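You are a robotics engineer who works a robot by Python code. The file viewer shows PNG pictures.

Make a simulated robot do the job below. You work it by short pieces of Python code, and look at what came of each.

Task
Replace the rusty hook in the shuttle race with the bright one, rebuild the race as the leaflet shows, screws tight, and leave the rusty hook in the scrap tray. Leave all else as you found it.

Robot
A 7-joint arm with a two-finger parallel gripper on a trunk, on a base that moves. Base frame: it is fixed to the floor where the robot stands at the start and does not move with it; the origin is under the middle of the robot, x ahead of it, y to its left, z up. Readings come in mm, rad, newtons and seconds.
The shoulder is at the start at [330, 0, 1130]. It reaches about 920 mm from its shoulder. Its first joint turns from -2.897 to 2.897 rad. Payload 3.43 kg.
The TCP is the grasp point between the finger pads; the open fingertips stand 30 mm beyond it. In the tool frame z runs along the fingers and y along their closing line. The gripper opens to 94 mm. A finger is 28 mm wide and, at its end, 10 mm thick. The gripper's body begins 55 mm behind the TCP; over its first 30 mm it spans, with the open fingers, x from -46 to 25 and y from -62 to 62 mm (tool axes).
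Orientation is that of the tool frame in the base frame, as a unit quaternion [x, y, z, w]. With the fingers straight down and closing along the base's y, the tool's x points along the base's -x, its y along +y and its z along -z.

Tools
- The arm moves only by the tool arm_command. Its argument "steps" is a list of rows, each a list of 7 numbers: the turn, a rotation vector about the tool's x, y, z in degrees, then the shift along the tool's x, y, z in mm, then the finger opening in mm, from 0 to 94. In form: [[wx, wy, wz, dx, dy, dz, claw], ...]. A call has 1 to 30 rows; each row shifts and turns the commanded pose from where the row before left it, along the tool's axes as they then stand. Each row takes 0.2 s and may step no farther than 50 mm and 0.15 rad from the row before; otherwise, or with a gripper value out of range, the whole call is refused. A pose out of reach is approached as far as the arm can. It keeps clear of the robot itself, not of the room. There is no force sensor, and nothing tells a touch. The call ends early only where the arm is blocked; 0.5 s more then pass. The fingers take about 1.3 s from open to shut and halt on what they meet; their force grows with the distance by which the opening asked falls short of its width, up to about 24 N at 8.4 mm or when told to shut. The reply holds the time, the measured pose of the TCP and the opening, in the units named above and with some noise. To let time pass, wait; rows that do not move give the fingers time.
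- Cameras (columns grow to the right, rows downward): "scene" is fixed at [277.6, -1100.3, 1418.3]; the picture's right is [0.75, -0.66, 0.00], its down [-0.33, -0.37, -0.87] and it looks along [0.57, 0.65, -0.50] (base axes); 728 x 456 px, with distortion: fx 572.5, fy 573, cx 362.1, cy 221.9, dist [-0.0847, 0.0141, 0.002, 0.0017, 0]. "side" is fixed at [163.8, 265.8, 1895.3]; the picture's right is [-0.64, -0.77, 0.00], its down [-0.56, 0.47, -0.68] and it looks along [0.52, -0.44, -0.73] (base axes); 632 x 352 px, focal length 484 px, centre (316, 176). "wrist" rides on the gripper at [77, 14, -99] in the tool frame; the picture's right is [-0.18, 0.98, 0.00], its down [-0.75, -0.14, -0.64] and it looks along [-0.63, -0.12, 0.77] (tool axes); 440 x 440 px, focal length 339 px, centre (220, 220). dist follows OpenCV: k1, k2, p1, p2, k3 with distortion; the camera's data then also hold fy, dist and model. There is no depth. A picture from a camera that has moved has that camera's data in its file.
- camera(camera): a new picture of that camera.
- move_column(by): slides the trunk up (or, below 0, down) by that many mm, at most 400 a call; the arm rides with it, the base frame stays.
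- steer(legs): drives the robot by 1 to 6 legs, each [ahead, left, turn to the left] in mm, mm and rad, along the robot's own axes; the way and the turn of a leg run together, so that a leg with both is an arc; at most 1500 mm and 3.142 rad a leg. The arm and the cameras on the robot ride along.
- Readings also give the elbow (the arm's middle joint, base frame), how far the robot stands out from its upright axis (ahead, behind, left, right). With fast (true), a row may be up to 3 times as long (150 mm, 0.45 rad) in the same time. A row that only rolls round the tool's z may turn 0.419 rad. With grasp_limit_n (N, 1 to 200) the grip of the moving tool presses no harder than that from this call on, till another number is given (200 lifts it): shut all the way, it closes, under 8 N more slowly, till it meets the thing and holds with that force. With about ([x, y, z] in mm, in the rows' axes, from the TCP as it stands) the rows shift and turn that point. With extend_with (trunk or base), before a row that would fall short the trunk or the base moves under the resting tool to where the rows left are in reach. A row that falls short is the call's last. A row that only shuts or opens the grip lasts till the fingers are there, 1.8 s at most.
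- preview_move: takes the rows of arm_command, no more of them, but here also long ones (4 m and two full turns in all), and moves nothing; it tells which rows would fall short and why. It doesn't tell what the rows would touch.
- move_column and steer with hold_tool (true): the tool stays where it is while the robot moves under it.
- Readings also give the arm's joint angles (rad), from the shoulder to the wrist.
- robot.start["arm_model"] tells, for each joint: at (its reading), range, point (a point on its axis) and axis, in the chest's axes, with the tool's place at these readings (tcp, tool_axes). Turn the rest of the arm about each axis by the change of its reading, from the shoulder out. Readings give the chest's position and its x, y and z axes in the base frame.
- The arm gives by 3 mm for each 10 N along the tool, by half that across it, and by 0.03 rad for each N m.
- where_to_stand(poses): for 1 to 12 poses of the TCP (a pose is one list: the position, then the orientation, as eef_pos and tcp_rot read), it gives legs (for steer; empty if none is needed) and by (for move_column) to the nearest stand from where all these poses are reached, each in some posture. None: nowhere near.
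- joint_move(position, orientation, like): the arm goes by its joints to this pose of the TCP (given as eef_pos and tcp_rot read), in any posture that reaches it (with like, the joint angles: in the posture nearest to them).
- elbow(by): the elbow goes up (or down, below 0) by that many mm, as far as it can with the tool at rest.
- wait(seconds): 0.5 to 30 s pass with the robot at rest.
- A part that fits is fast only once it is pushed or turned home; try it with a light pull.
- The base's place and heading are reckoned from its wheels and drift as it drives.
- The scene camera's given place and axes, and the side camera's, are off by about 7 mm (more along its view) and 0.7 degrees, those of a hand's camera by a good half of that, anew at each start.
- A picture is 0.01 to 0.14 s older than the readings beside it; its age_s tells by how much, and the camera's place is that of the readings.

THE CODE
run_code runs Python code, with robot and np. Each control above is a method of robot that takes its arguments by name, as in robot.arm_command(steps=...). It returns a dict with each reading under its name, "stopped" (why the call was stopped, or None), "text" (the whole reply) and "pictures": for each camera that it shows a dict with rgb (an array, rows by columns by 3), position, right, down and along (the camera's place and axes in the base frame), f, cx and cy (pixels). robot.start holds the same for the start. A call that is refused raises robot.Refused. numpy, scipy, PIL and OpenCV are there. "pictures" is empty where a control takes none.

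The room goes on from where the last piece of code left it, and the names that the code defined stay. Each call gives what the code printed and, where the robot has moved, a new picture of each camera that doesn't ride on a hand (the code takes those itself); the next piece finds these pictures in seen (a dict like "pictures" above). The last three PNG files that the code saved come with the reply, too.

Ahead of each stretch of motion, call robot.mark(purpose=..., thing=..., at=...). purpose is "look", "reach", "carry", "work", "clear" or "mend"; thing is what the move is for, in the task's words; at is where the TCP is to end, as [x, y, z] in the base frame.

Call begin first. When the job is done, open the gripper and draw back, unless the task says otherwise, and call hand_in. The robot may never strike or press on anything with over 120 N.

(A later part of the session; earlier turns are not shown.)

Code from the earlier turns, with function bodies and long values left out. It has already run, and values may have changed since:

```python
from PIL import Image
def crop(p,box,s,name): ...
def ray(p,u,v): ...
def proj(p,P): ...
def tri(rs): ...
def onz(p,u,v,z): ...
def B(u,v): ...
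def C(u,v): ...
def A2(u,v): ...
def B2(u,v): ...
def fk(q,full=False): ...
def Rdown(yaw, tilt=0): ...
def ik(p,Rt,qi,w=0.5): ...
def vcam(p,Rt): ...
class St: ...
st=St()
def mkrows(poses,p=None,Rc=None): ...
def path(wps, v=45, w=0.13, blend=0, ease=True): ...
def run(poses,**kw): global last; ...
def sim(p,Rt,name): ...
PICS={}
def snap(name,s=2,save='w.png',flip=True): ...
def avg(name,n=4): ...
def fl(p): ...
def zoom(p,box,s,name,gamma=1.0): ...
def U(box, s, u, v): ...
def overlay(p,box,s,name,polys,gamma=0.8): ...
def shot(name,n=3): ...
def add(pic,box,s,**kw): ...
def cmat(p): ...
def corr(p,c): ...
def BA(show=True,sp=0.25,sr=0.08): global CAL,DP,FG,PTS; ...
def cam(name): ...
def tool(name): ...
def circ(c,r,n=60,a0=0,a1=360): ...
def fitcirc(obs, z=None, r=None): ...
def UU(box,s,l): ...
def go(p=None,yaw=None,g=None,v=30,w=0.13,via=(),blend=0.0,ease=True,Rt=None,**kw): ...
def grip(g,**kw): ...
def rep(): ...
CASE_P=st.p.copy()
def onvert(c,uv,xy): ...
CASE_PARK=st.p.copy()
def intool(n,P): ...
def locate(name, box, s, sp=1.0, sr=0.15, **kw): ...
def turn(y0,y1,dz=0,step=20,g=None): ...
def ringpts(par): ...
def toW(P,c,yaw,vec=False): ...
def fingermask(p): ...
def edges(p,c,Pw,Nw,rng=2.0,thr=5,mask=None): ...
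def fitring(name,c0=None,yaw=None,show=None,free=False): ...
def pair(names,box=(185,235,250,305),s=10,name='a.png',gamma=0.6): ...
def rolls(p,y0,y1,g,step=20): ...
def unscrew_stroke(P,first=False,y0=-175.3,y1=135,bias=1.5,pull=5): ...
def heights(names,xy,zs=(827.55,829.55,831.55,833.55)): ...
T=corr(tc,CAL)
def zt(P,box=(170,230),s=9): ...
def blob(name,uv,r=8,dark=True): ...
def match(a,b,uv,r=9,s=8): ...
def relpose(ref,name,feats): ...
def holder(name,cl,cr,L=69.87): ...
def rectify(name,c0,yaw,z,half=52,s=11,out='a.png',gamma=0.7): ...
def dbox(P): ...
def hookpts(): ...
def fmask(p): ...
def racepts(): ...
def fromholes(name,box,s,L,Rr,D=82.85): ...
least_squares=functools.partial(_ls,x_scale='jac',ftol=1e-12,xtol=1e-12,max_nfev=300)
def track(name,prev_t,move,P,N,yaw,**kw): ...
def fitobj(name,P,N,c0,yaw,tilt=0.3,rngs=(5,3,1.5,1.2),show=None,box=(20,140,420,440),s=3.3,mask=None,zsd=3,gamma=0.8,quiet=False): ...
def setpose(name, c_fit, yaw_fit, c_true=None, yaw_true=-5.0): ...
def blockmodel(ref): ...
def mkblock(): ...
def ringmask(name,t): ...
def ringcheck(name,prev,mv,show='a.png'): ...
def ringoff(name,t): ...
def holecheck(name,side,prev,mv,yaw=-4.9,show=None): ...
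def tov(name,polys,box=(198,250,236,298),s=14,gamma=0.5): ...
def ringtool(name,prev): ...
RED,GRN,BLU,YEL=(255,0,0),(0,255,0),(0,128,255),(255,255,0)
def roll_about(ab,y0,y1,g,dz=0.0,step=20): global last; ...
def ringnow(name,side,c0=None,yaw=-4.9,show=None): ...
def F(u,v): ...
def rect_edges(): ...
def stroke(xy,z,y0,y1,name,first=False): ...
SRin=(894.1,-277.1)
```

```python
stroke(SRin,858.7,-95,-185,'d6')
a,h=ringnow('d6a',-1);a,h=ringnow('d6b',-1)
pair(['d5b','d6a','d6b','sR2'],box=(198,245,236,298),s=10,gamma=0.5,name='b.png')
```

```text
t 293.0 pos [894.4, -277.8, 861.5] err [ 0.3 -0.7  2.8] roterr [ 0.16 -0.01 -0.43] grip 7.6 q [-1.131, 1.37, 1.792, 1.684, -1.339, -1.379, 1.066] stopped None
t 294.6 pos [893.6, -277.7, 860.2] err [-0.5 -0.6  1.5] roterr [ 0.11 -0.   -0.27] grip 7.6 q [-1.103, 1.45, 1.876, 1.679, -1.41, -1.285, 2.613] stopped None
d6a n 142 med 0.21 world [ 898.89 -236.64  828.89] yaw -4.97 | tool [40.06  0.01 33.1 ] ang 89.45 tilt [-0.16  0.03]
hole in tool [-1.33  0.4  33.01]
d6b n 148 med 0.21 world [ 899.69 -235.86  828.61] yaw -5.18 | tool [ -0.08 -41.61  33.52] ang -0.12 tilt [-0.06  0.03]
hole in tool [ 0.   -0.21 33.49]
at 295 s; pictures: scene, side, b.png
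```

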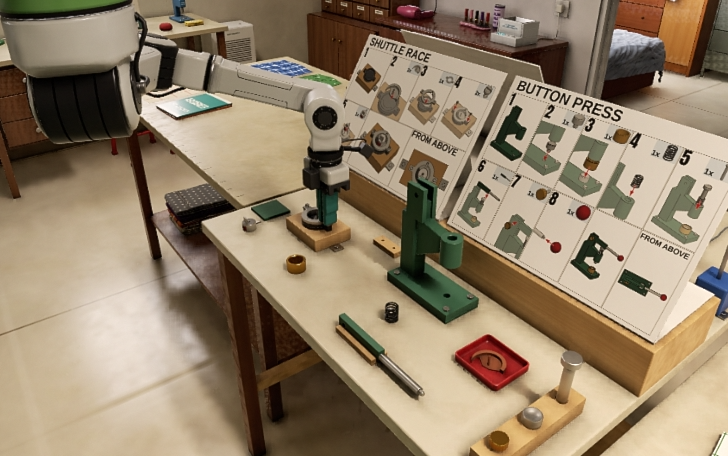

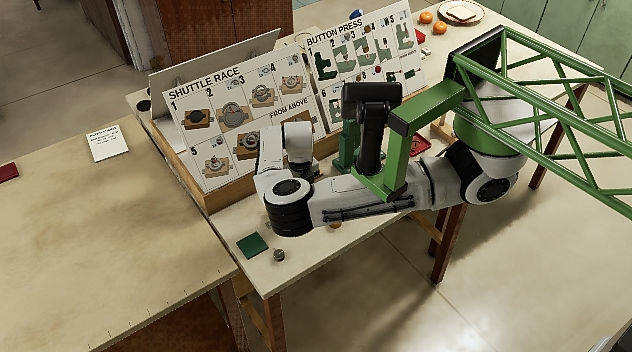

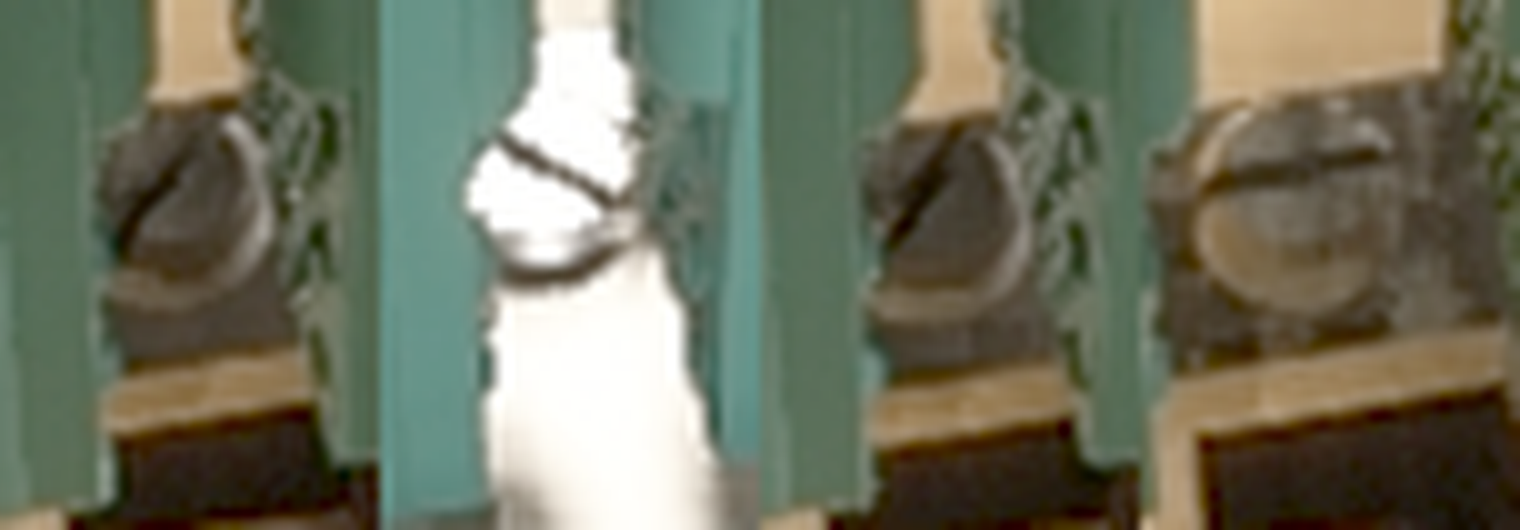

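```python
ims=[]
for k in ('sR2','d5a','d5b','d6a','d6b'):
    a,h=ringnow(k,-1)
    ims.append(tov(k,[(circ(h+[0,0,-0.0],4.7),RED),(circ(h+[0,0,-4.7],3.7),GRN)],box=(198,245,232,285),s=9.3))
Image.fromarray(np.hstack(ims)).save('a.png')
pair(['sR2','d5a','d5b','d6a','d6b'],box=(198,245,232,285),s=9.3,gamma=0.5,name='b.png')
```

```text
sR2 n 148 med 0.2 world [ 898.06 -236.38  827.55] yaw -5.02 | tool [ -0.71 -41.26  31.87] ang -0.74 tilt [-0.23  0.15]
hole in tool [-0.17  0.14 31.75]
d5a n 89 med 0.11 world [ 900.11 -234.4   828.7 ] yaw -4.81 | tool [-29.78 -29.6   32.21] ang -45.3 tilt [-0.06  0.17]
hole in tool [-0.35 -0.48 32.14]
d5b n 147 med 0.2 world [ 898.27 -235.72  828.55] yaw -5.03 | tool [ -0.49 -41.61  32.44] ang -0.46 tilt [0.13 0.04]
hole in tool [-0.16 -0.21 32.41]
d6a n 142 med 0.21 world [ 898.89 -236.64  828.89] yaw -4.97 | tool [40.06  0.01 33.1 ] ang 89.45 tilt [-0.16  0.03]
hole in tool [-1.33  0.4  33.01]
d6b n 148 med 0.21 world [ 899.69 -235.86  828.61] yaw -5.18 | tool [ -0.08 -41.61  33.52] ang -0.12 tilt [-0.06  0.03]
hole in tool [ 0.   -0.21 33.49]
at 295 s; pictures: a.png, b.png
```

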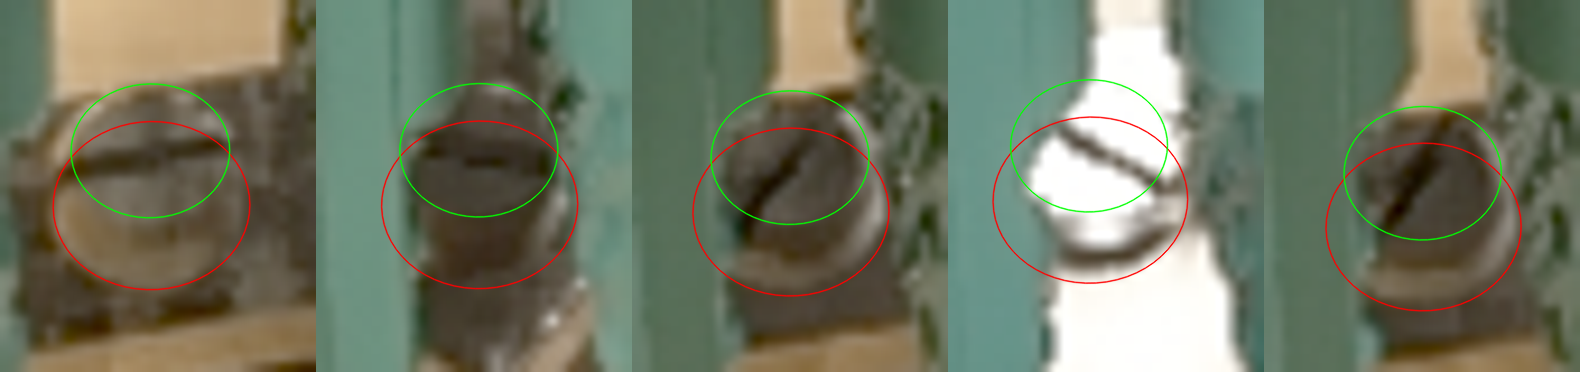

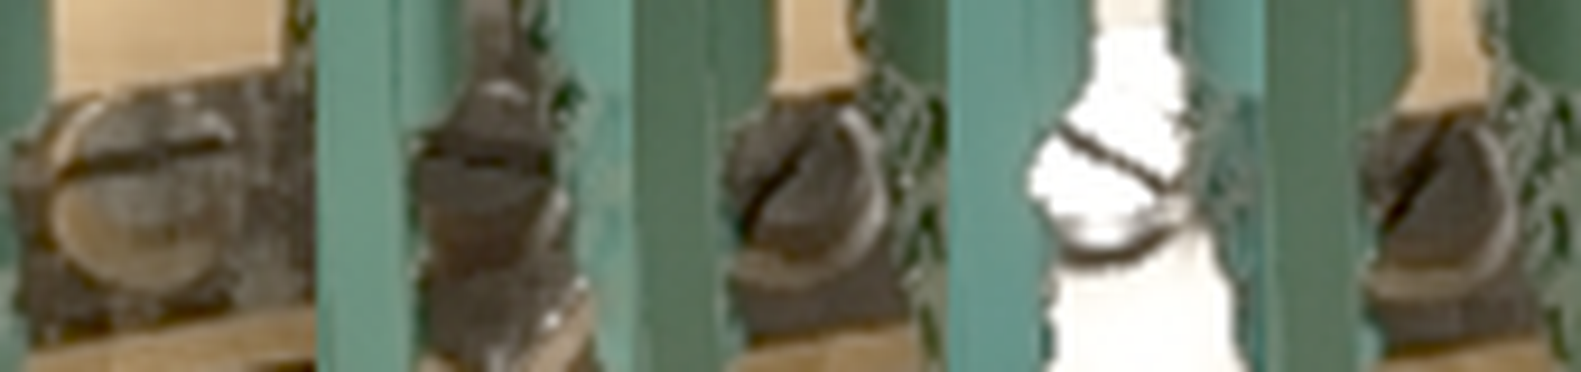

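```python
SLin=(900.8,-196.2)
p0=st.p.copy();pe=np.array([*SLin,860.1])
robot.mark(purpose='clear',thing='right screw',at=[float(x) for x in p0+[0,0,16]])
grip(16)
robot.mark(purpose='reach',thing='left screw',at=[float(x) for x in pe])
n=18
w=np.r_[0.3,0.7,np.ones(n-4),0.7,0.3];sy=np.cumsum(w)/w.sum()
def sm(t): t=np.clip(t,0,1);return t*t*(3-2*t)
P=[]
for i in range(n):
    t=(i+1)/n
    xy=p0+(pe-p0)*sm((t-0.12)/0.62)
    xy[2]=p0[2]+(pe[2]-p0[2])*t+19*sm(t/0.17)*(1-sm((t-0.74)/0.26))
    P.append((xy,Rdown(-185+320*sy[i]),15))
for q in P: print(q[0].round(1),end=' ')
run(P,fast=True)
shot('e0');a,h=ringnow('e0',1)
pair(['b4','e0'],box=(190,245,245,298),s=10,gamma=0.5,name='b.png')
```

```text
t 295.4 pos [894.0, -277.3, 860.3] err [-0.1 -0.2  1.6] roterr [ 0.12  0.11 -0.27] grip 15.6 q [-1.103, 1.45, 1.876, 1.677, -1.412, -1.285, 2.615] stopped None
[ 894.1 -277.1  863.5] [ 894.1 -277.1  872.6] [ 894.2 -275.8  877.9] [ 894.6 -271.2  878. ] [ 895.2 -264.   878.1] [ 895.9 -255.   878.2] [ 896.8 -244.6  878.2] [ 897.7 -233.8  878.3] [ 898.6 -223.2  878.4] [ 899.4 -213.4  878.5] [ 900.1 -205.2  878.6] [ 900.5 -199.3  878.6] [ 900.8 -196.4  878.7] [ 900.8 -196.2  877.7] [ 900.8 -196.2  873.3] [ 900.8 -196.2  867.4] [ 900.8 -196.2  862.3] [ 900.8 -196.2  860.1] t 300.0 pos [900.8, -196.7, 862.1] err [ 0.  -0.5  2. ] roterr [ 0.21 -0.09 -0.28] grip 15.6 q [-1.269, 1.124, 1.504, 1.581, -1.119, -1.634, -2.637] stopped None
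e0 n 155 med 0.3 world [ 900.  -235.8  827.9] yaw -4.47 | tool [26.51 30.73 34.49] ang -40.72 tilt [0.11 0.26]
hole in tool [-0.49 -0.65 34.7 ]
at 300 s; pictures: scene, side, b.png
```

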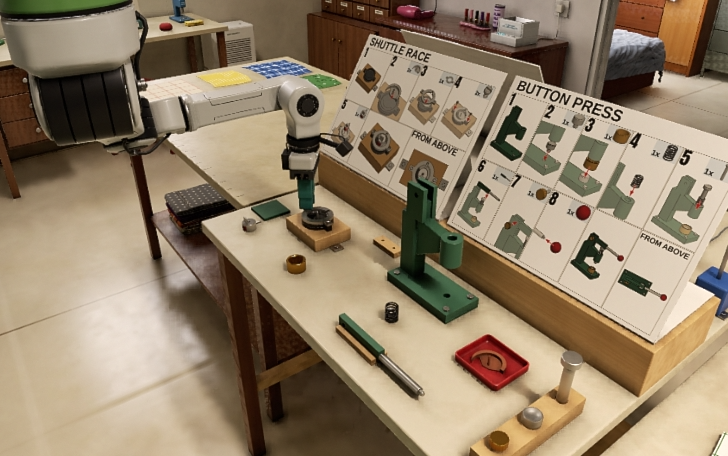

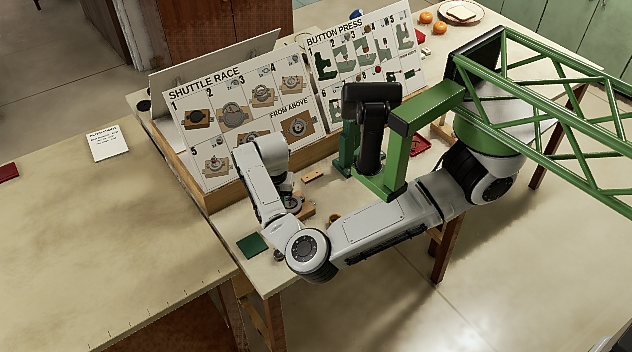

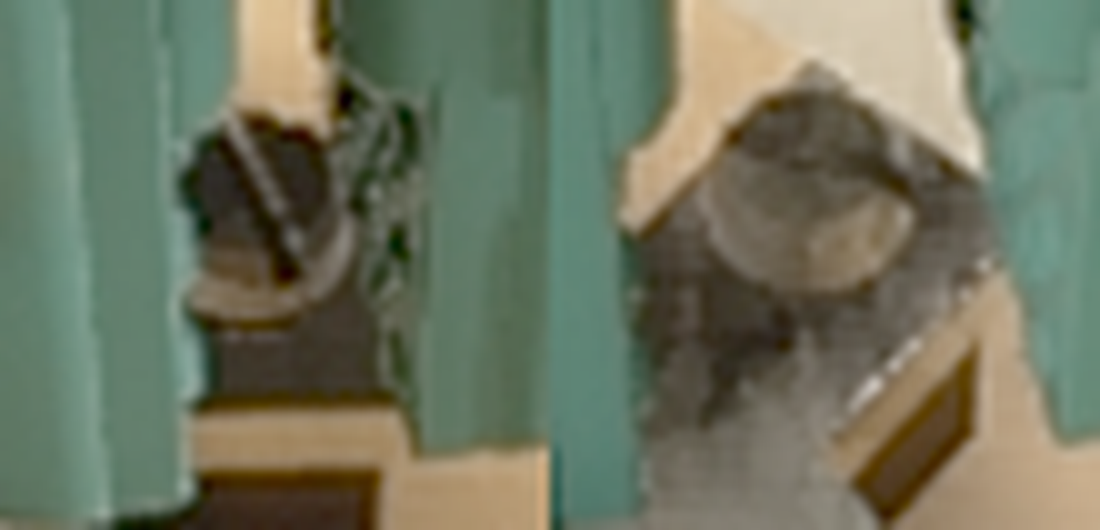

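```python
robot.mark(purpose='work',thing='left screw',at=[900.8,-196.2,858.5])
grip(0);shot('e1a')
run(rolls(st.p.copy(),135,-175.3,0));shot('e1b')
a,h=ringnow('e1a',1);a,h=ringnow('e1b',1)
for i in (2,3):
    stroke(SLin,859.6,135,-175.3,'e%d'%i)
    a,h=ringnow('e%da'%i,1);a,h=ringnow('e%db'%i,1)
pair(['e1a','e1b','e2a','e2b','e3a','e3b'],box=(200,245,232,298),s=8,gamma=0.5,name='b.png')
```

```text
t 300.8 pos [902.2, -196.3, 860.5] err [ 1.4 -0.1  0.4] roterr [ 0.21 -0.09 -0.18] grip 8.0 q [-1.269, 1.124, 1.504, 1.58, -1.119, -1.632, -2.635] stopped None
t 304.7 pos [900.8, -196.2, 859.8] err [ 0.   0.  -0.3] roterr [-0.11 -0.23 -0.34] grip 7.8 q [-1.213, 1.461, 1.868, 1.56, -1.457, -1.271, 2.683] stopped None
e1a n 151 med 0.29 world [ 899.76 -236.63  829.39] yaw -4.65 | tool [26.66 31.26 33.46] ang -40.55 tilt [0.05 0.22]
hole in tool [-0.26 -0.19 33.62]
e1b n 167 med 0.2 world [ 898.84 -236.31  828.64] yaw -4.87 | tool [-6.87 40.79 33.32] ang 9.11 tilt [-0.16 -0.12]
hole in tool [-0.31 -0.09 33.26]
t 309.8 pos [899.8, -196.8, 861.5] err [-1.  -0.6  1.9] roterr [ 0.26  0.02 -0.03] grip 7.6 q [-1.269, 1.129, 1.508, 1.58, -1.126, -1.632, -2.641] stopped None
t 313.6 pos [900.8, -196.4, 861.4] err [ 0.  -0.2  1.8] roterr [ 0.12 -0.11 -0.23] grip 7.6 q [-1.213, 1.454, 1.857, 1.562, -1.449, -1.286, 2.677] stopped None
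e2a n 151 med 0.29 world [ 901.01 -237.98  827.54] yaw -4.71 | tool [27.36 31.34 33.87] ang -40.42 tilt [0.1 0.1]
hole in tool [ 0.52 -0.18 33.98]
e2b n 167 med 0.21 world [ 897.91 -236.12  827.17] yaw -4.77 | tool [-6.37 40.86 33.54] ang 9.13 tilt [-0.04  0.14]
hole in tool [ 0.2  -0.02 33.66]
t 318.5 pos [900.5, -196.1, 861.3] err [-0.3  0.1  1.7] roterr [ 0.06 -0.15  0.08] grip 7.8 q [-1.267, 1.058, 1.431, 1.585, -1.051, -1.698, -2.604] stopped None
t 322.3 pos [902.3, -195.5, 862.0] err [1.5 0.7 2.4] roterr [ 0.36 -0.33 -0.57] grip 7.8 q [-1.218, 1.436, 1.843, 1.566, -1.424, -1.297, 2.681] stopped None
e3a n 152 med 0.3 world [ 899.34 -236.45  828.98] yaw -5.1 | tool [26.3  31.36 33.91] ang -40.0 tilt [0.   0.25]
hole in tool [-0.32 -0.36 34.06]
e3b n 166 med 0.21 world [ 899.76 -236.97  826.85] yaw -4.79 | tool [-6.99 40.85 33.47] ang 9.02 tilt [-0.42  0.25]
hole in tool [-0.5  -0.03 33.7 ]
at 322 s; pictures: scene, side, b.png
```

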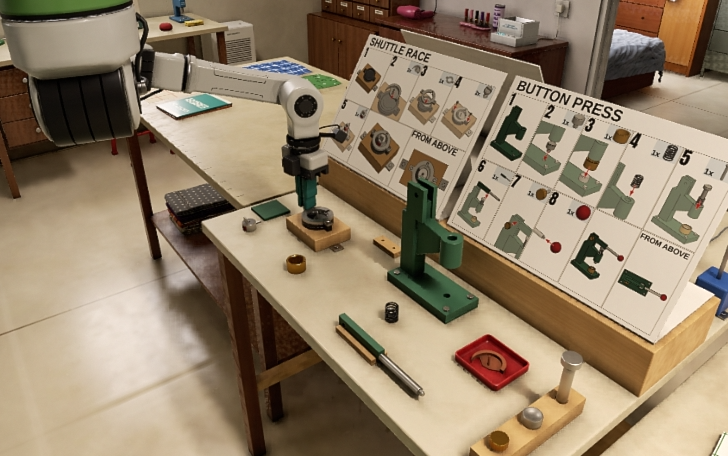

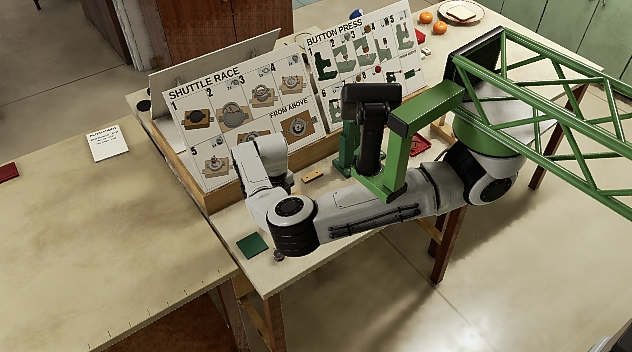

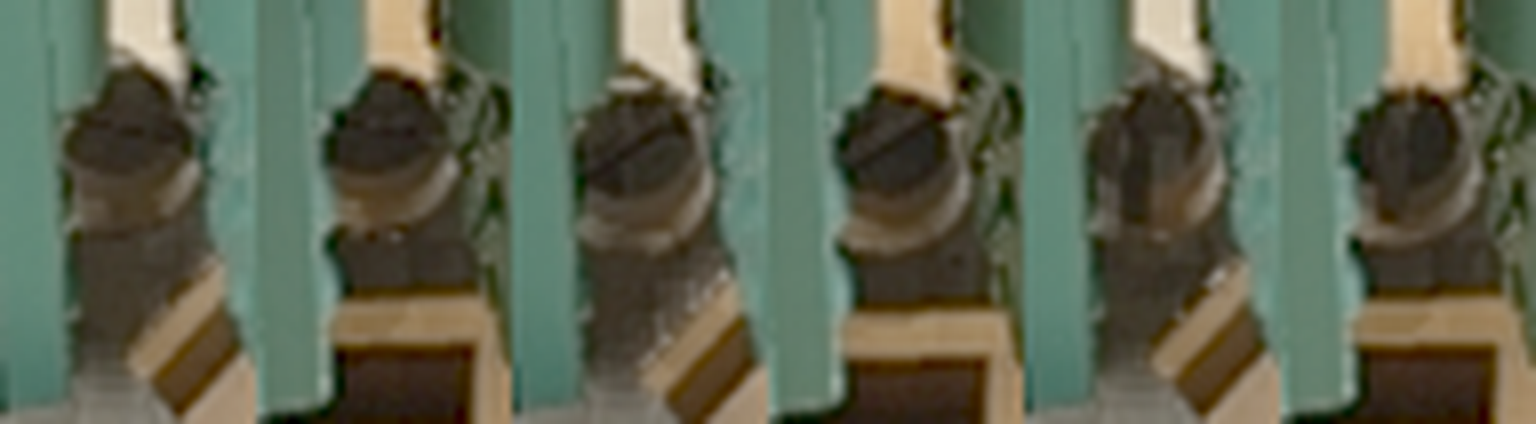

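```python
for i,z in ((4,858.8),(5,858.2)):
    stroke(SLin,z,135,-175.3,'e%d'%i)
    a,h=ringnow('e%da'%i,1);a,h=ringnow('e%db'%i,1)
pair(['e4a','e4b','e5a','e5b'],box=(198,245,236,298),s=10,gamma=0.5,name='b.png')
```

```text
t 327.7 pos [901.6, -196.2, 860.4] err [0.8 0.  1.6] roterr [ 0.11 -0.04 -0.03] grip 7.8 q [-1.267, 1.07, 1.445, 1.581, -1.066, -1.684, -2.609] stopped None
t 331.5 pos [901.5, -195.2, 860.0] err [0.7 1.  1.2] roterr [ 0.   -0.11 -0.34] grip 7.8 q [-1.218, 1.433, 1.843, 1.557, -1.429, -1.297, 2.688] stopped None
e4a n 150 med 0.3 world [ 899.59 -237.24  828.5 ] yaw -4.74 | tool [26.38 31.38 32.56] ang -40.38 tilt [0.02 0.1 ]
hole in tool [-0.44 -0.16 32.63]
e4b n 164 med 0.2 world [ 898.72 -236.93  826.99] yaw -4.8 | tool [-6.98 40.87 32.17] ang 9.05 tilt [-0.17  0.09]
hole in tool [-0.47 -0.01 32.26]
t 336.7 pos [901.3, -195.9, 860.2] err [0.5 0.3 2. ] roterr [ 0.23 -0.34 -0.18] grip 7.8 q [-1.269, 1.079, 1.457, 1.585, -1.073, -1.674, -2.615] stopped None
t 340.7 pos [900.4, -196.1, 859.1] err [-0.4  0.1  0.9] roterr [ 0.23 -0.11 -0.34] grip 7.8 q [-1.213, 1.442, 1.859, 1.559, -1.435, -1.285, 2.681] stopped None
e5a n 150 med 0.3 world [ 899.92 -236.71  827.95] yaw -4.78 | tool [26.32 31.35 32.46] ang -40.29 tilt [-0.09  0.27]
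hole in tool [-0.45 -0.22 32.58]
e5b n 166 med 0.2 world [ 899.51 -235.66  827.93] yaw -4.93 | tool [-5.67 40.82 31.87] ang 9.18 tilt [0.03 0.25]
hole in tool [ 0.94 -0.05 32.06]
at 341 s; pictures: scene, side, b.png
```

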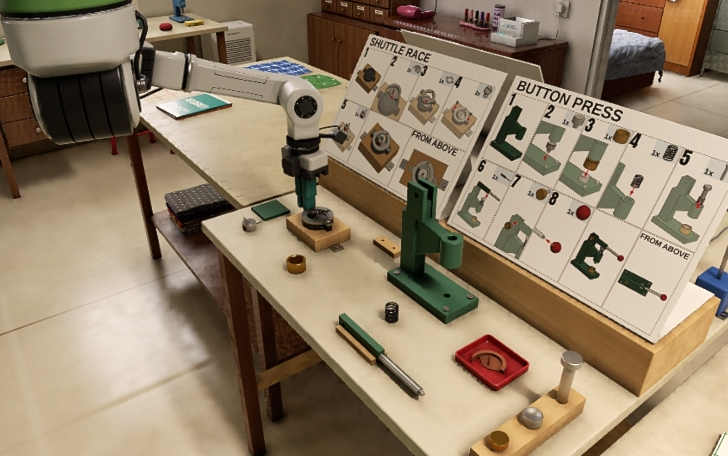

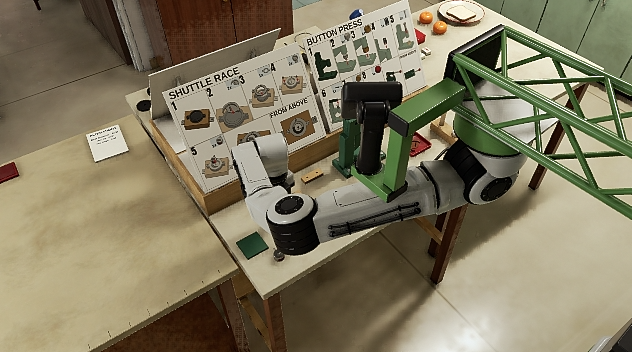

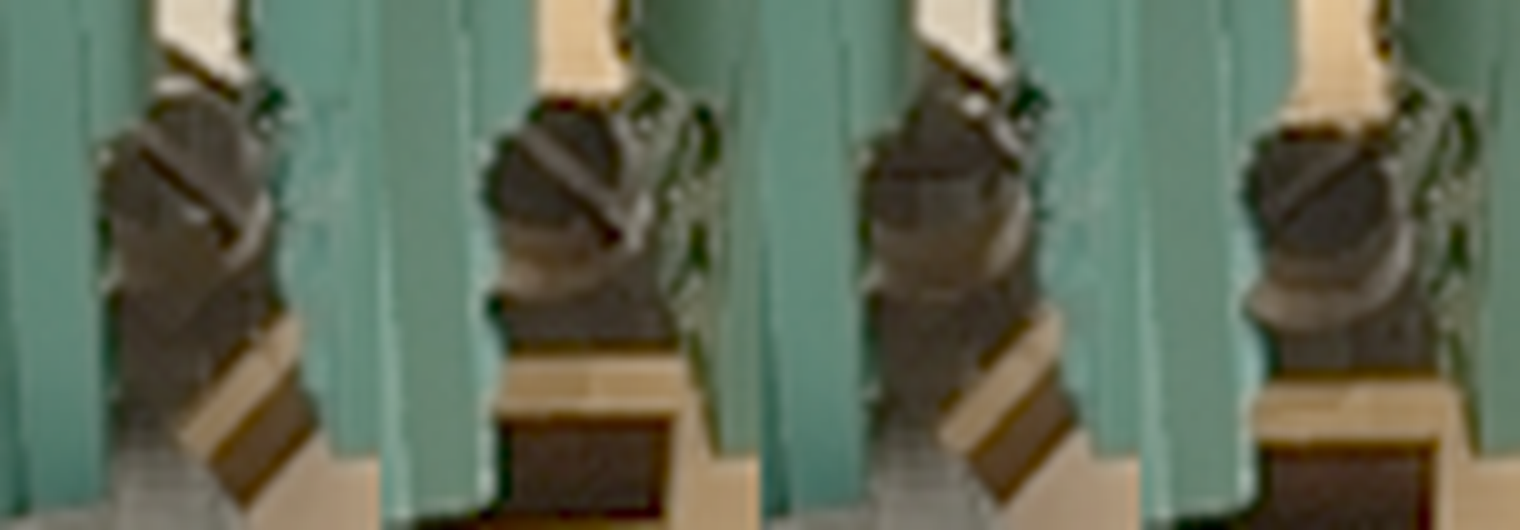

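```python
stroke(SLin,858.2,-95.3,-175.3,'e6')
a,h=ringnow('e6b',1)
pair(['e5b','e6a','e6b'],box=(198,245,236,298),s=10,gamma=0.5,name='b.png')
zoom(PICS['e6b'],(0,120,440,440),3,'a.png',0.8)
```

```text
t 343.6 pos [901.0, -197.9, 859.8] err [ 0.2 -1.7  1.6] roterr [-0.01 -0.32 -0.29] grip 8.1 q [-1.23, 1.393, 1.798, 1.56, -1.391, -1.342, 1.299] stopped None
t 345.6 pos [900.9, -196.4, 858.4] err [ 0.1 -0.2  0.2] roterr [0.46 0.02 0.11] grip 8.1 q [-1.216, 1.438, 1.852, 1.562, -1.429, -1.293, 2.672] stopped None
e6b n 166 med 0.21 world [ 898.66 -235.91  827.81] yaw -4.84 | tool [-5.57 40.8  31.9 ] ang 9.54 tilt [0.02 0.39]
hole in tool [ 1.29 -0.03 32.19]
at 346 s; pictures: scene, side, b.png, a.png
```

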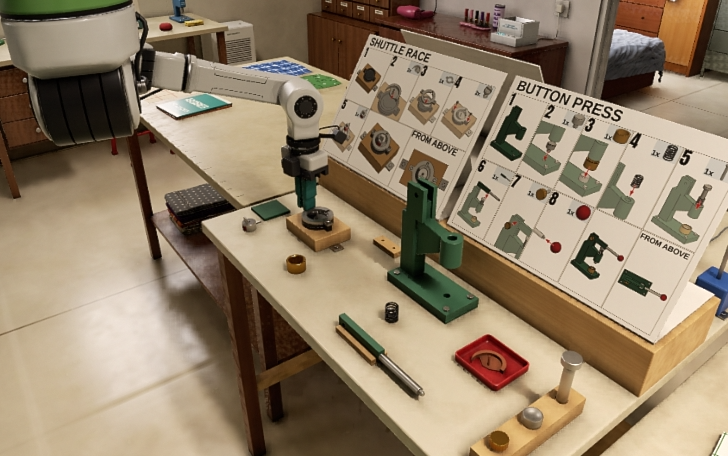

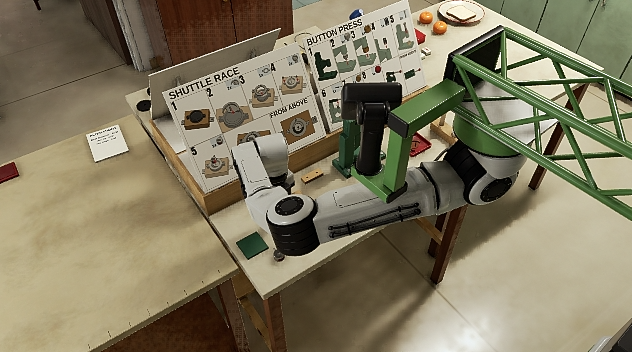

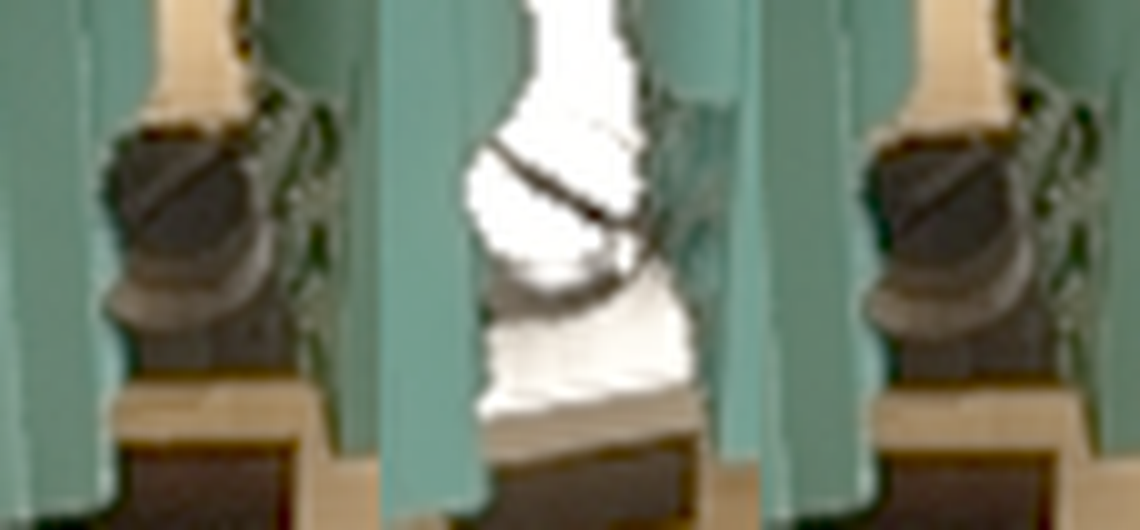

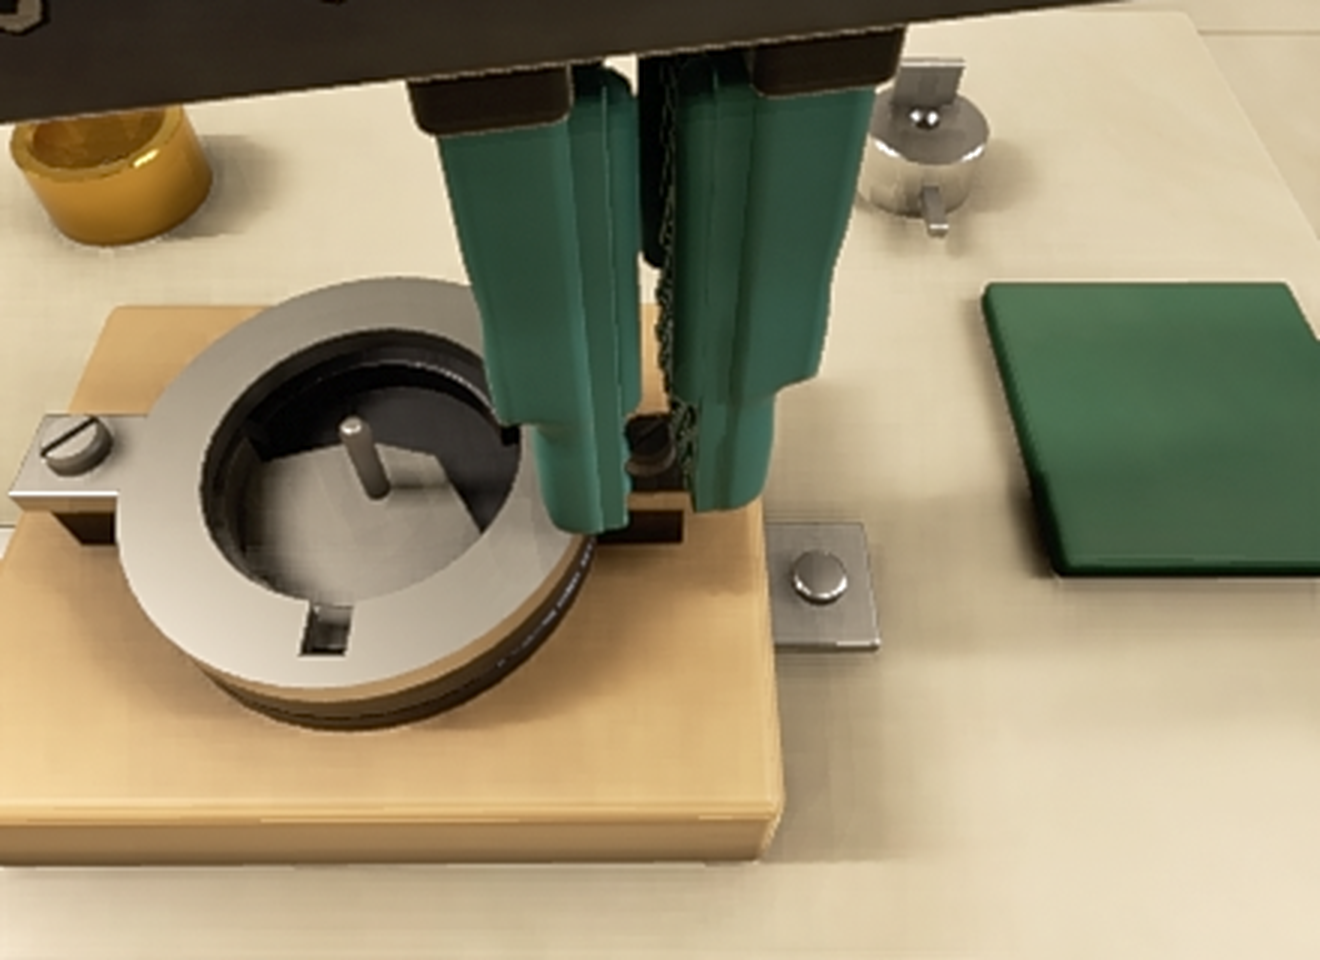

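```python
def slot(name,a,b,box,s,z,yaw):
    A=onz(T,*U(box,s,*a),z);B=onz(T,*U(box,s,*b),z);d=Rdown(yaw).apply(B-A);return (np.degrees(np.arctan2(d[1],d[0]))+5-90)%180
print('left capture',slot('b3',(241,110),(281,325),(198,250),14,27,135),'left end',slot('e6b',(145,222),(230,155),(198,245),10,27.5,-175.3))
print('right capture',slot('c6',(201,120),(311,320),(198,250),14,27,130),'right end',slot('d6b',(128,245),(195,135),(198,245),10,28.8,-185),'orig',slot('sR2',(65,185),(245,150),(198,245),10,27,-185))
for k in ['sL1','sL2','sL3','sL4']: print(k,PICS[k]['cp'],(PICS[k]['cR']*Rdown(0).inv()).as_rotvec(degrees=True).round(1),PICS[k]['g'])
pair(['sL2','e6b'],box=(0,245,55,305),s=13,gamma=0.7,name='a.png')
pair(['sL2','e6b'],box=(275,130,345,210),s=10,gamma=0.8,name='b.png')
pair(['case_dn','case_rel'],box=(130,200,310,380),s=4,gamma=0.7,name='c.png')
```

```text
left capture 49.204503510251186 left end 42.619820617666676
right capture 60.299230757101455 right end 53.010543803074285 orig 2.901122273439313
sL1 [ 901.1 -196.3  872. ] [   0.     0.  -175.3] 19.1
sL2 [ 900.64 -196.79  856.8 ] [   0.     0.  -175.3] 14.6
sL3 [ 900.64 -196.79  856.8 ] [   0.     0.  -175.3] 7.9
sL4 [ 900.64 -196.79  856.8 ] [  0.   0. 135.] 7.9
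at 346 s; pictures: a.png, b.png, c.png
```

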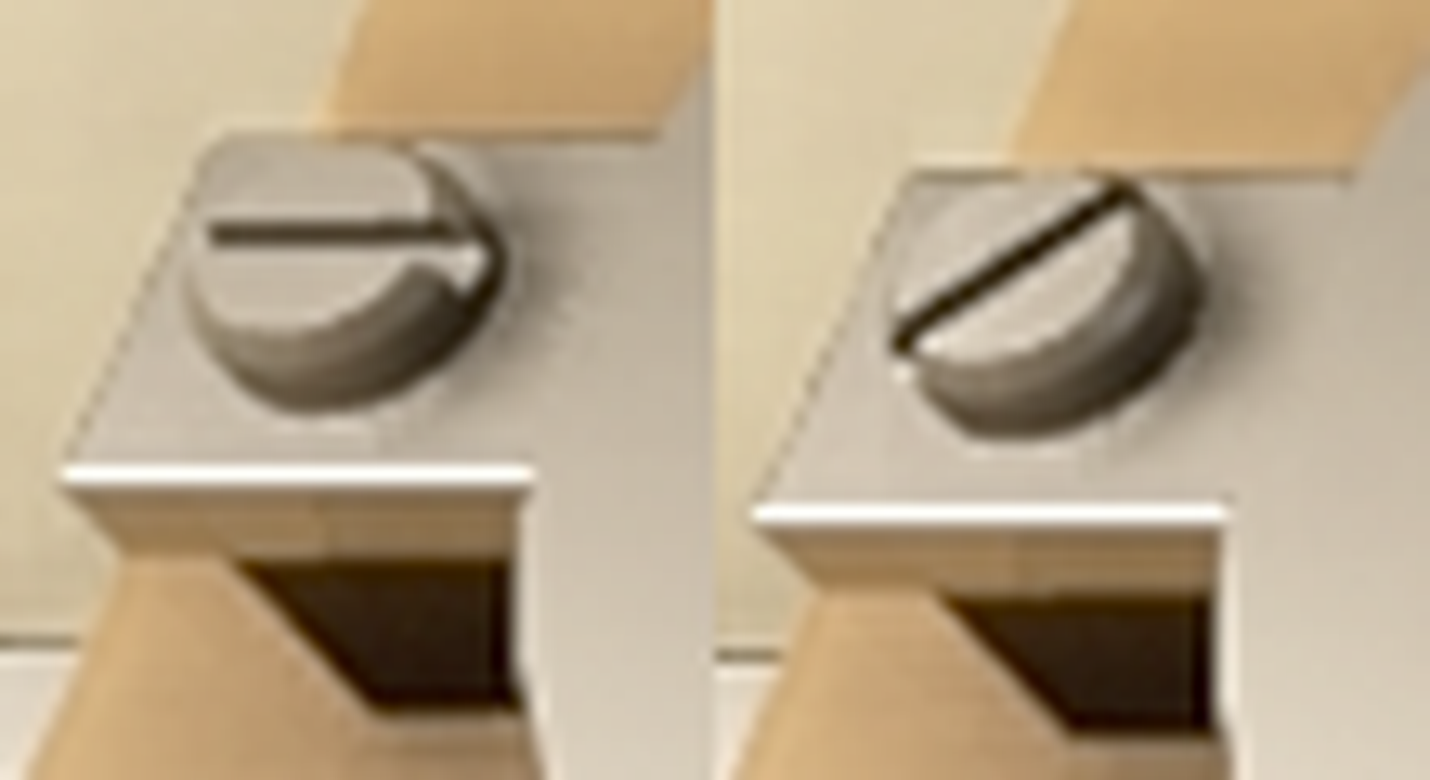

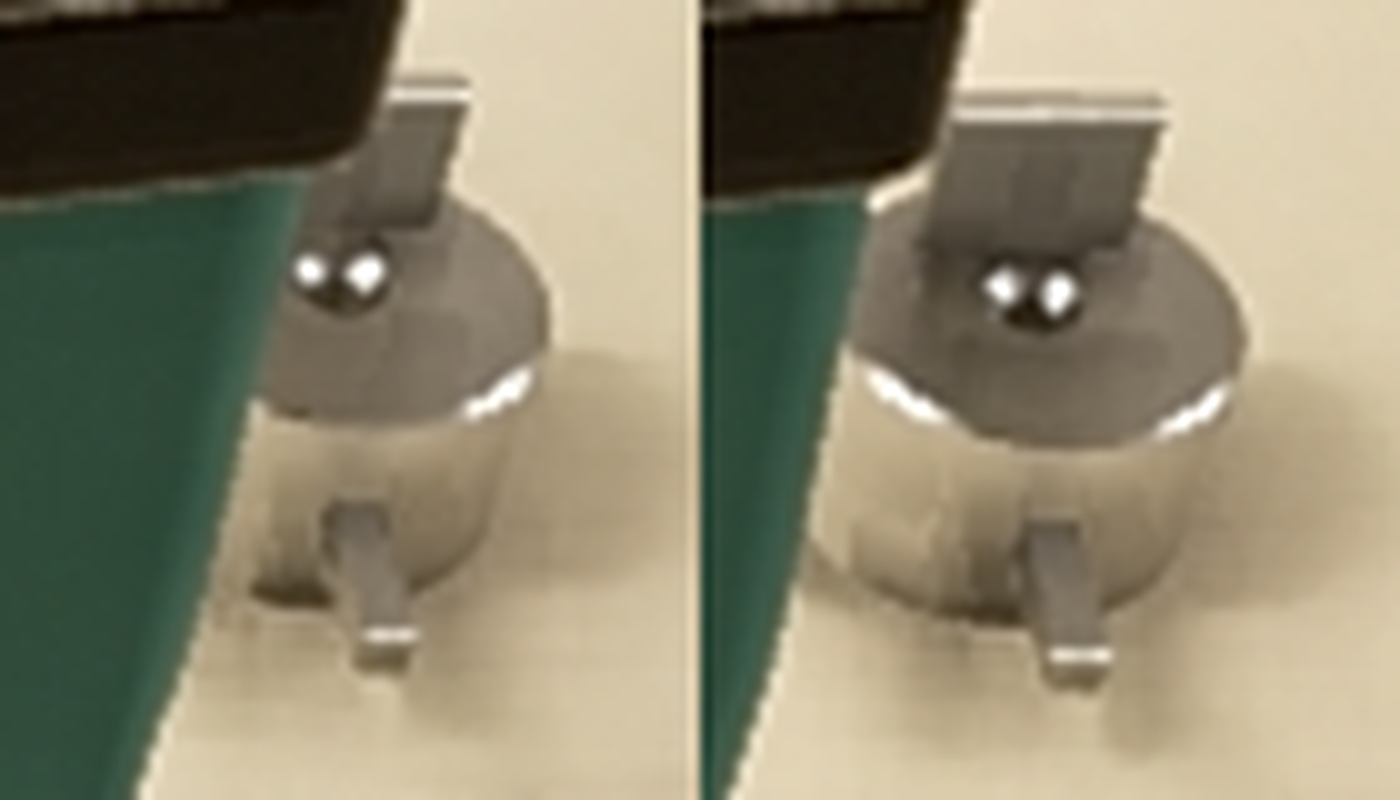

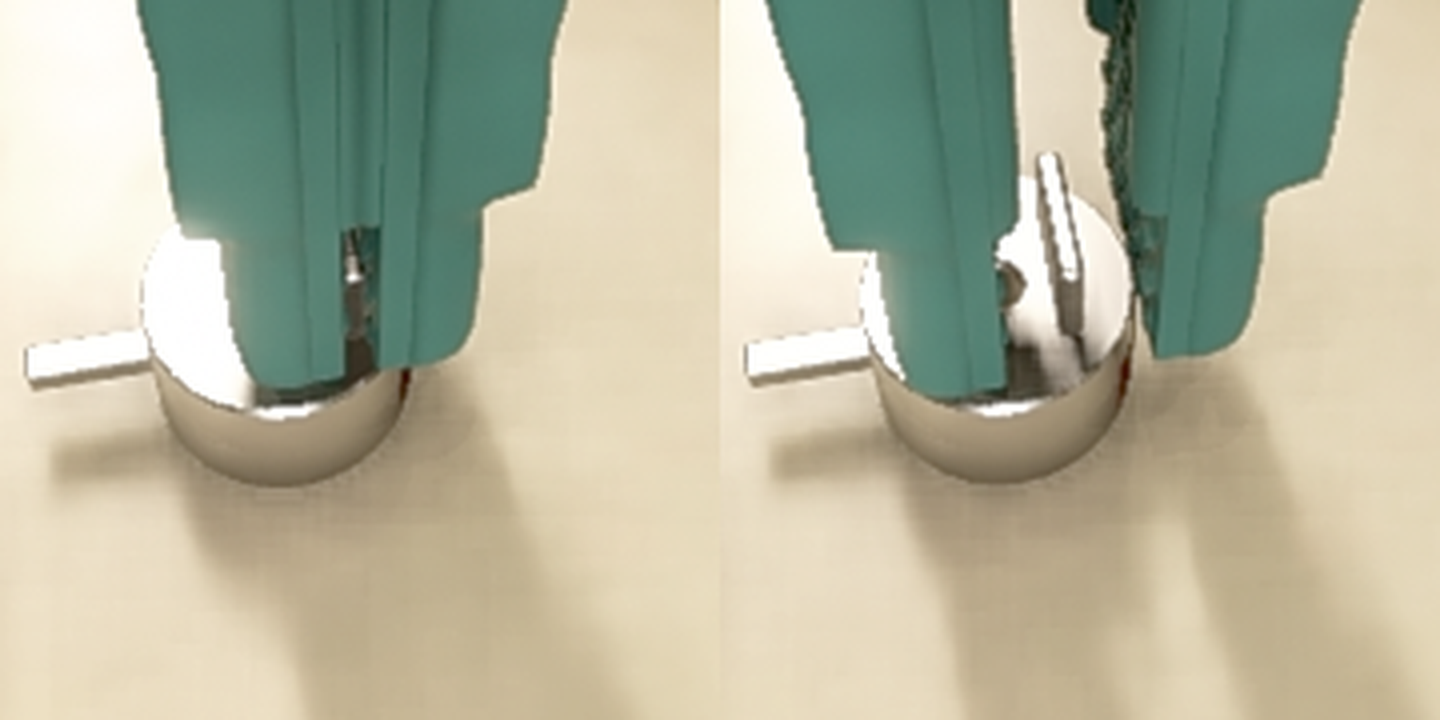

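```python
print(CASE_PARK,CASE_P)
for k in ['r3','case_in','case_up','case_dn','case_rel']: print(k,PICS[k]['cp'],(PICS[k]['cR']*Rdown(0).inv()).as_rotvec(degrees=True).round(1),PICS[k].get('g'))
p0=st.p.copy();cp=np.array([790,-122,826.5])
robot.mark(purpose='clear',thing='left screw',at=[float(x) for x in p0+[0,0,20]])
grip(16)
robot.mark(purpose='reach',thing='bobbin case',at=[float(x) for x in cp])
wps=[(p0+[0,0,10],Rdown(-174),16),(p0+[-4,3,24],Rdown(-165),16),(cp+[25,-15,48],Rdown(-108),16),(cp+[0,0,30],Rdown(-97),16),(cp+[0,0,15],Rdown(-95.3),16)]
run(path(wps,v=30,blend=0.6))
p=shot('f1')
pair(['case_rel','f1'],box=(130,200,310,380),s=4,gamma=0.7,name='c.png')
```

```text
[ 790.  -122.   826.5] [ 890.68 -237.21  864.9 ]
r3 [ 889.92 -237.84  865.2 ] [  0.    0.  -95.3] 13.6
case_in [ 890.68 -237.21  864.9 ] [  0.    0.  -95.3] 1.7
case_up [ 890.68 -237.21  899.9 ] [  0.    0.  -95.3] 1.7
case_dn [ 790.  -122.   826.5] [  0.    0.  -95.3] 1.7
case_rel [ 790.  -122.   826.5] [  0.    0.  -95.3] 14.0
t 347.0 pos [899.0, -197.7, 860.9] err [-1.8 -1.5  2.7] roterr [ 0.12 -0.11 -0.23] grip 15.8 q [-1.216, 1.438, 1.852, 1.564, -1.431, -1.293, 2.677] stopped None
t 350.1 pos [789.0, -122.8, 844.0] err [-1.  -0.8  2.5] roterr [-0.01 -0.16 -0.05] grip 15.8 q [-1.602, 1.34, 1.826, 1.763, -1.29, -1.37, 1.445] stopped None
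at 350 s; pictures: scene, side, c.png
```

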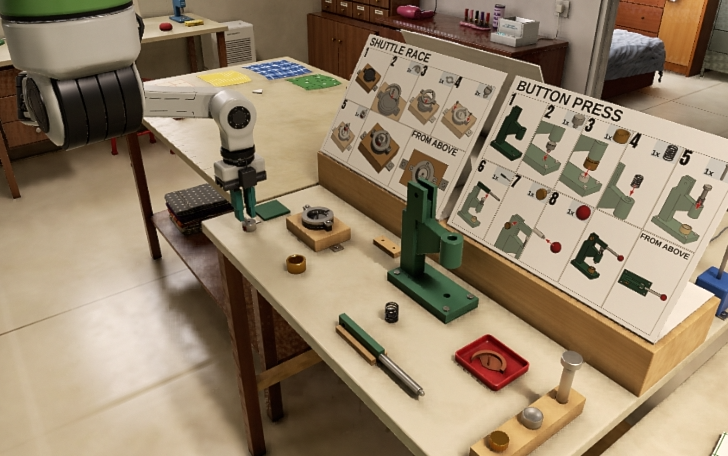

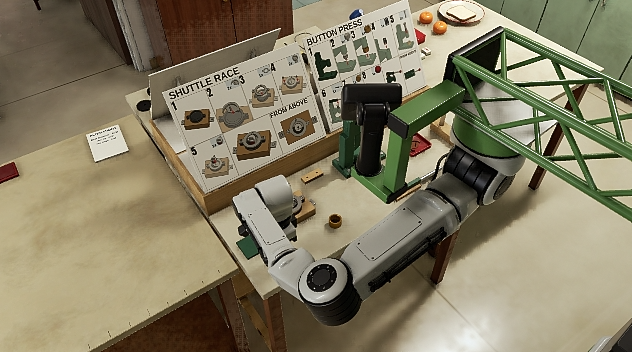

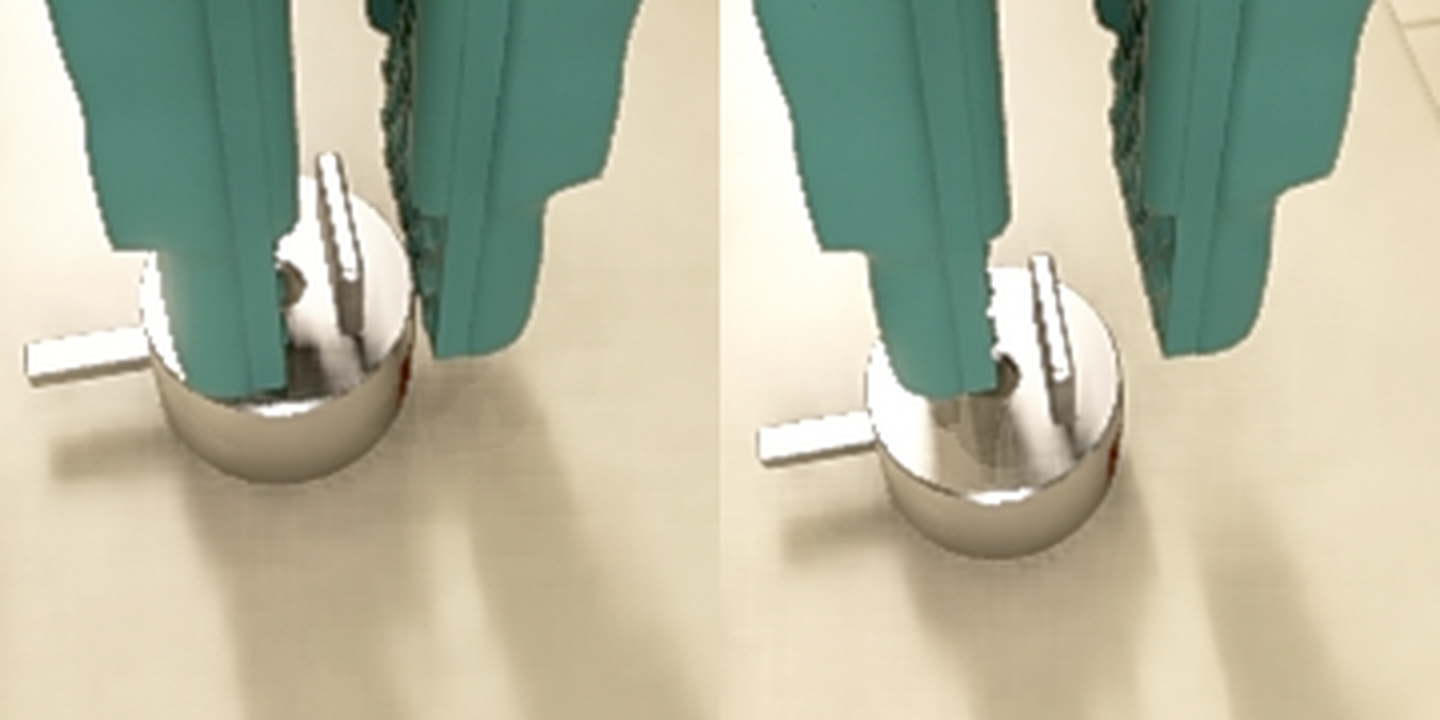

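```python
bx=(130,200)
feat=[((27,343),(40,430),41),((352,278),(342,380),21),((328,155),(322,257),21),((282,483),(277,558),50)]
P0=np.array([onz(T,*U(bx,4,*a),z) for a,b,z in feat]);uv=np.array([U(bx,4,*b) for a,b,z in feat])
print(P0)
s=least_squares(lambda d:np.r_[(proj(T,P0+d)-uv).ravel(),(d[2]-15)/1.5*0.4],[0,0,15]);print(s.x,s.fun.round(2))
dcase=s.x
pair(['r3','case_in','case_up'],box=(110,170,330,400),s=2.4,gamma=0.7,name='a.png')
```

```text
[[-2.21 35.83 41.  ]
 [ 7.98 -0.13 21.  ]
 [-7.78 -0.25 21.  ]
 [15.53  9.32 50.  ]]
[ 2.41  1.53 16.42] [ 0.05  0.34 -0.11  0.35  0.32 -0.18 -0.26 -0.51  0.38]
at 350 s; pictures: a.png
```

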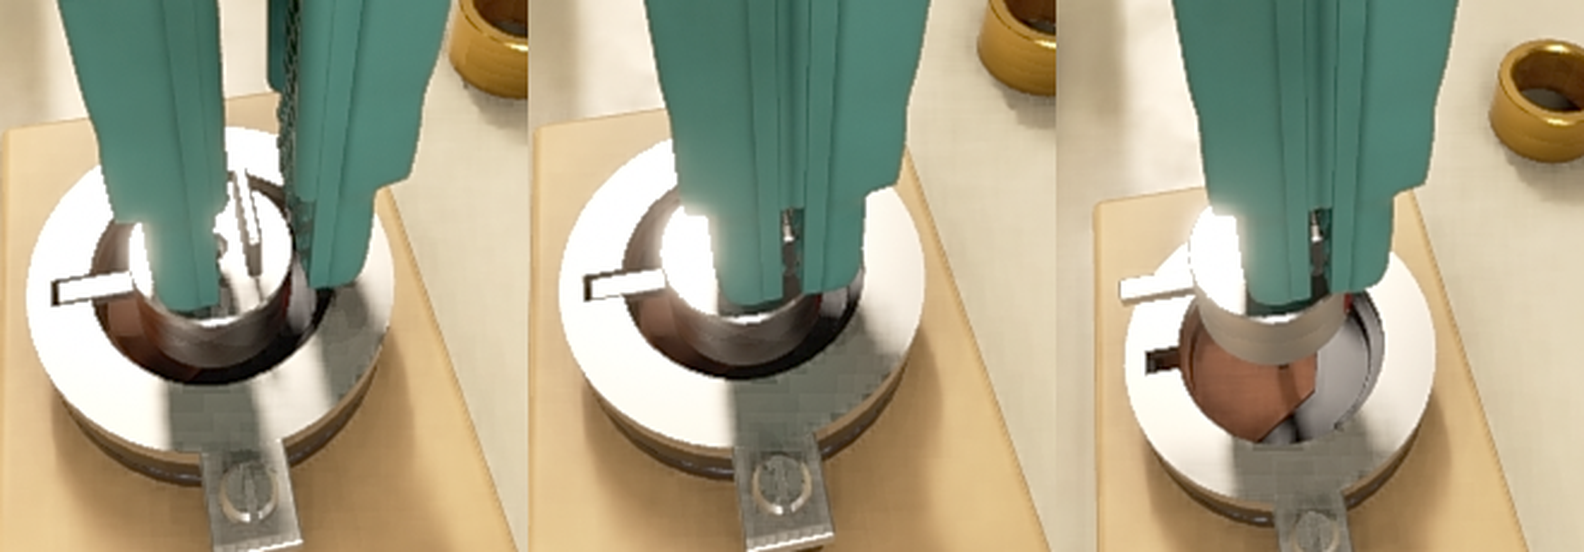

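```python
p0=st.p.copy()
run([(p0+st.R.apply([2.2,1.3,5]),st.R,15),(p0+st.R.apply([2.4,1.4,12]),st.R,14),(p0+st.R.apply([2.4,1.4,15.7]),st.R,14)])
p=shot('f2')
pair(['case_rel','f2'],box=(130,225,250,330),s=6.5,gamma=0.9,name='c.png')
```

```text
t 351.5 pos [791.6, -119.8, 827.9] err [-0.02 -0.06  2.1 ] roterr [ 0.    0.   -0.05] grip 13.8 q [-1.595, 1.318, 1.841, 1.728, -1.271, -1.353, 1.464] stopped None
at 352 s; pictures: scene, side, c.png
```

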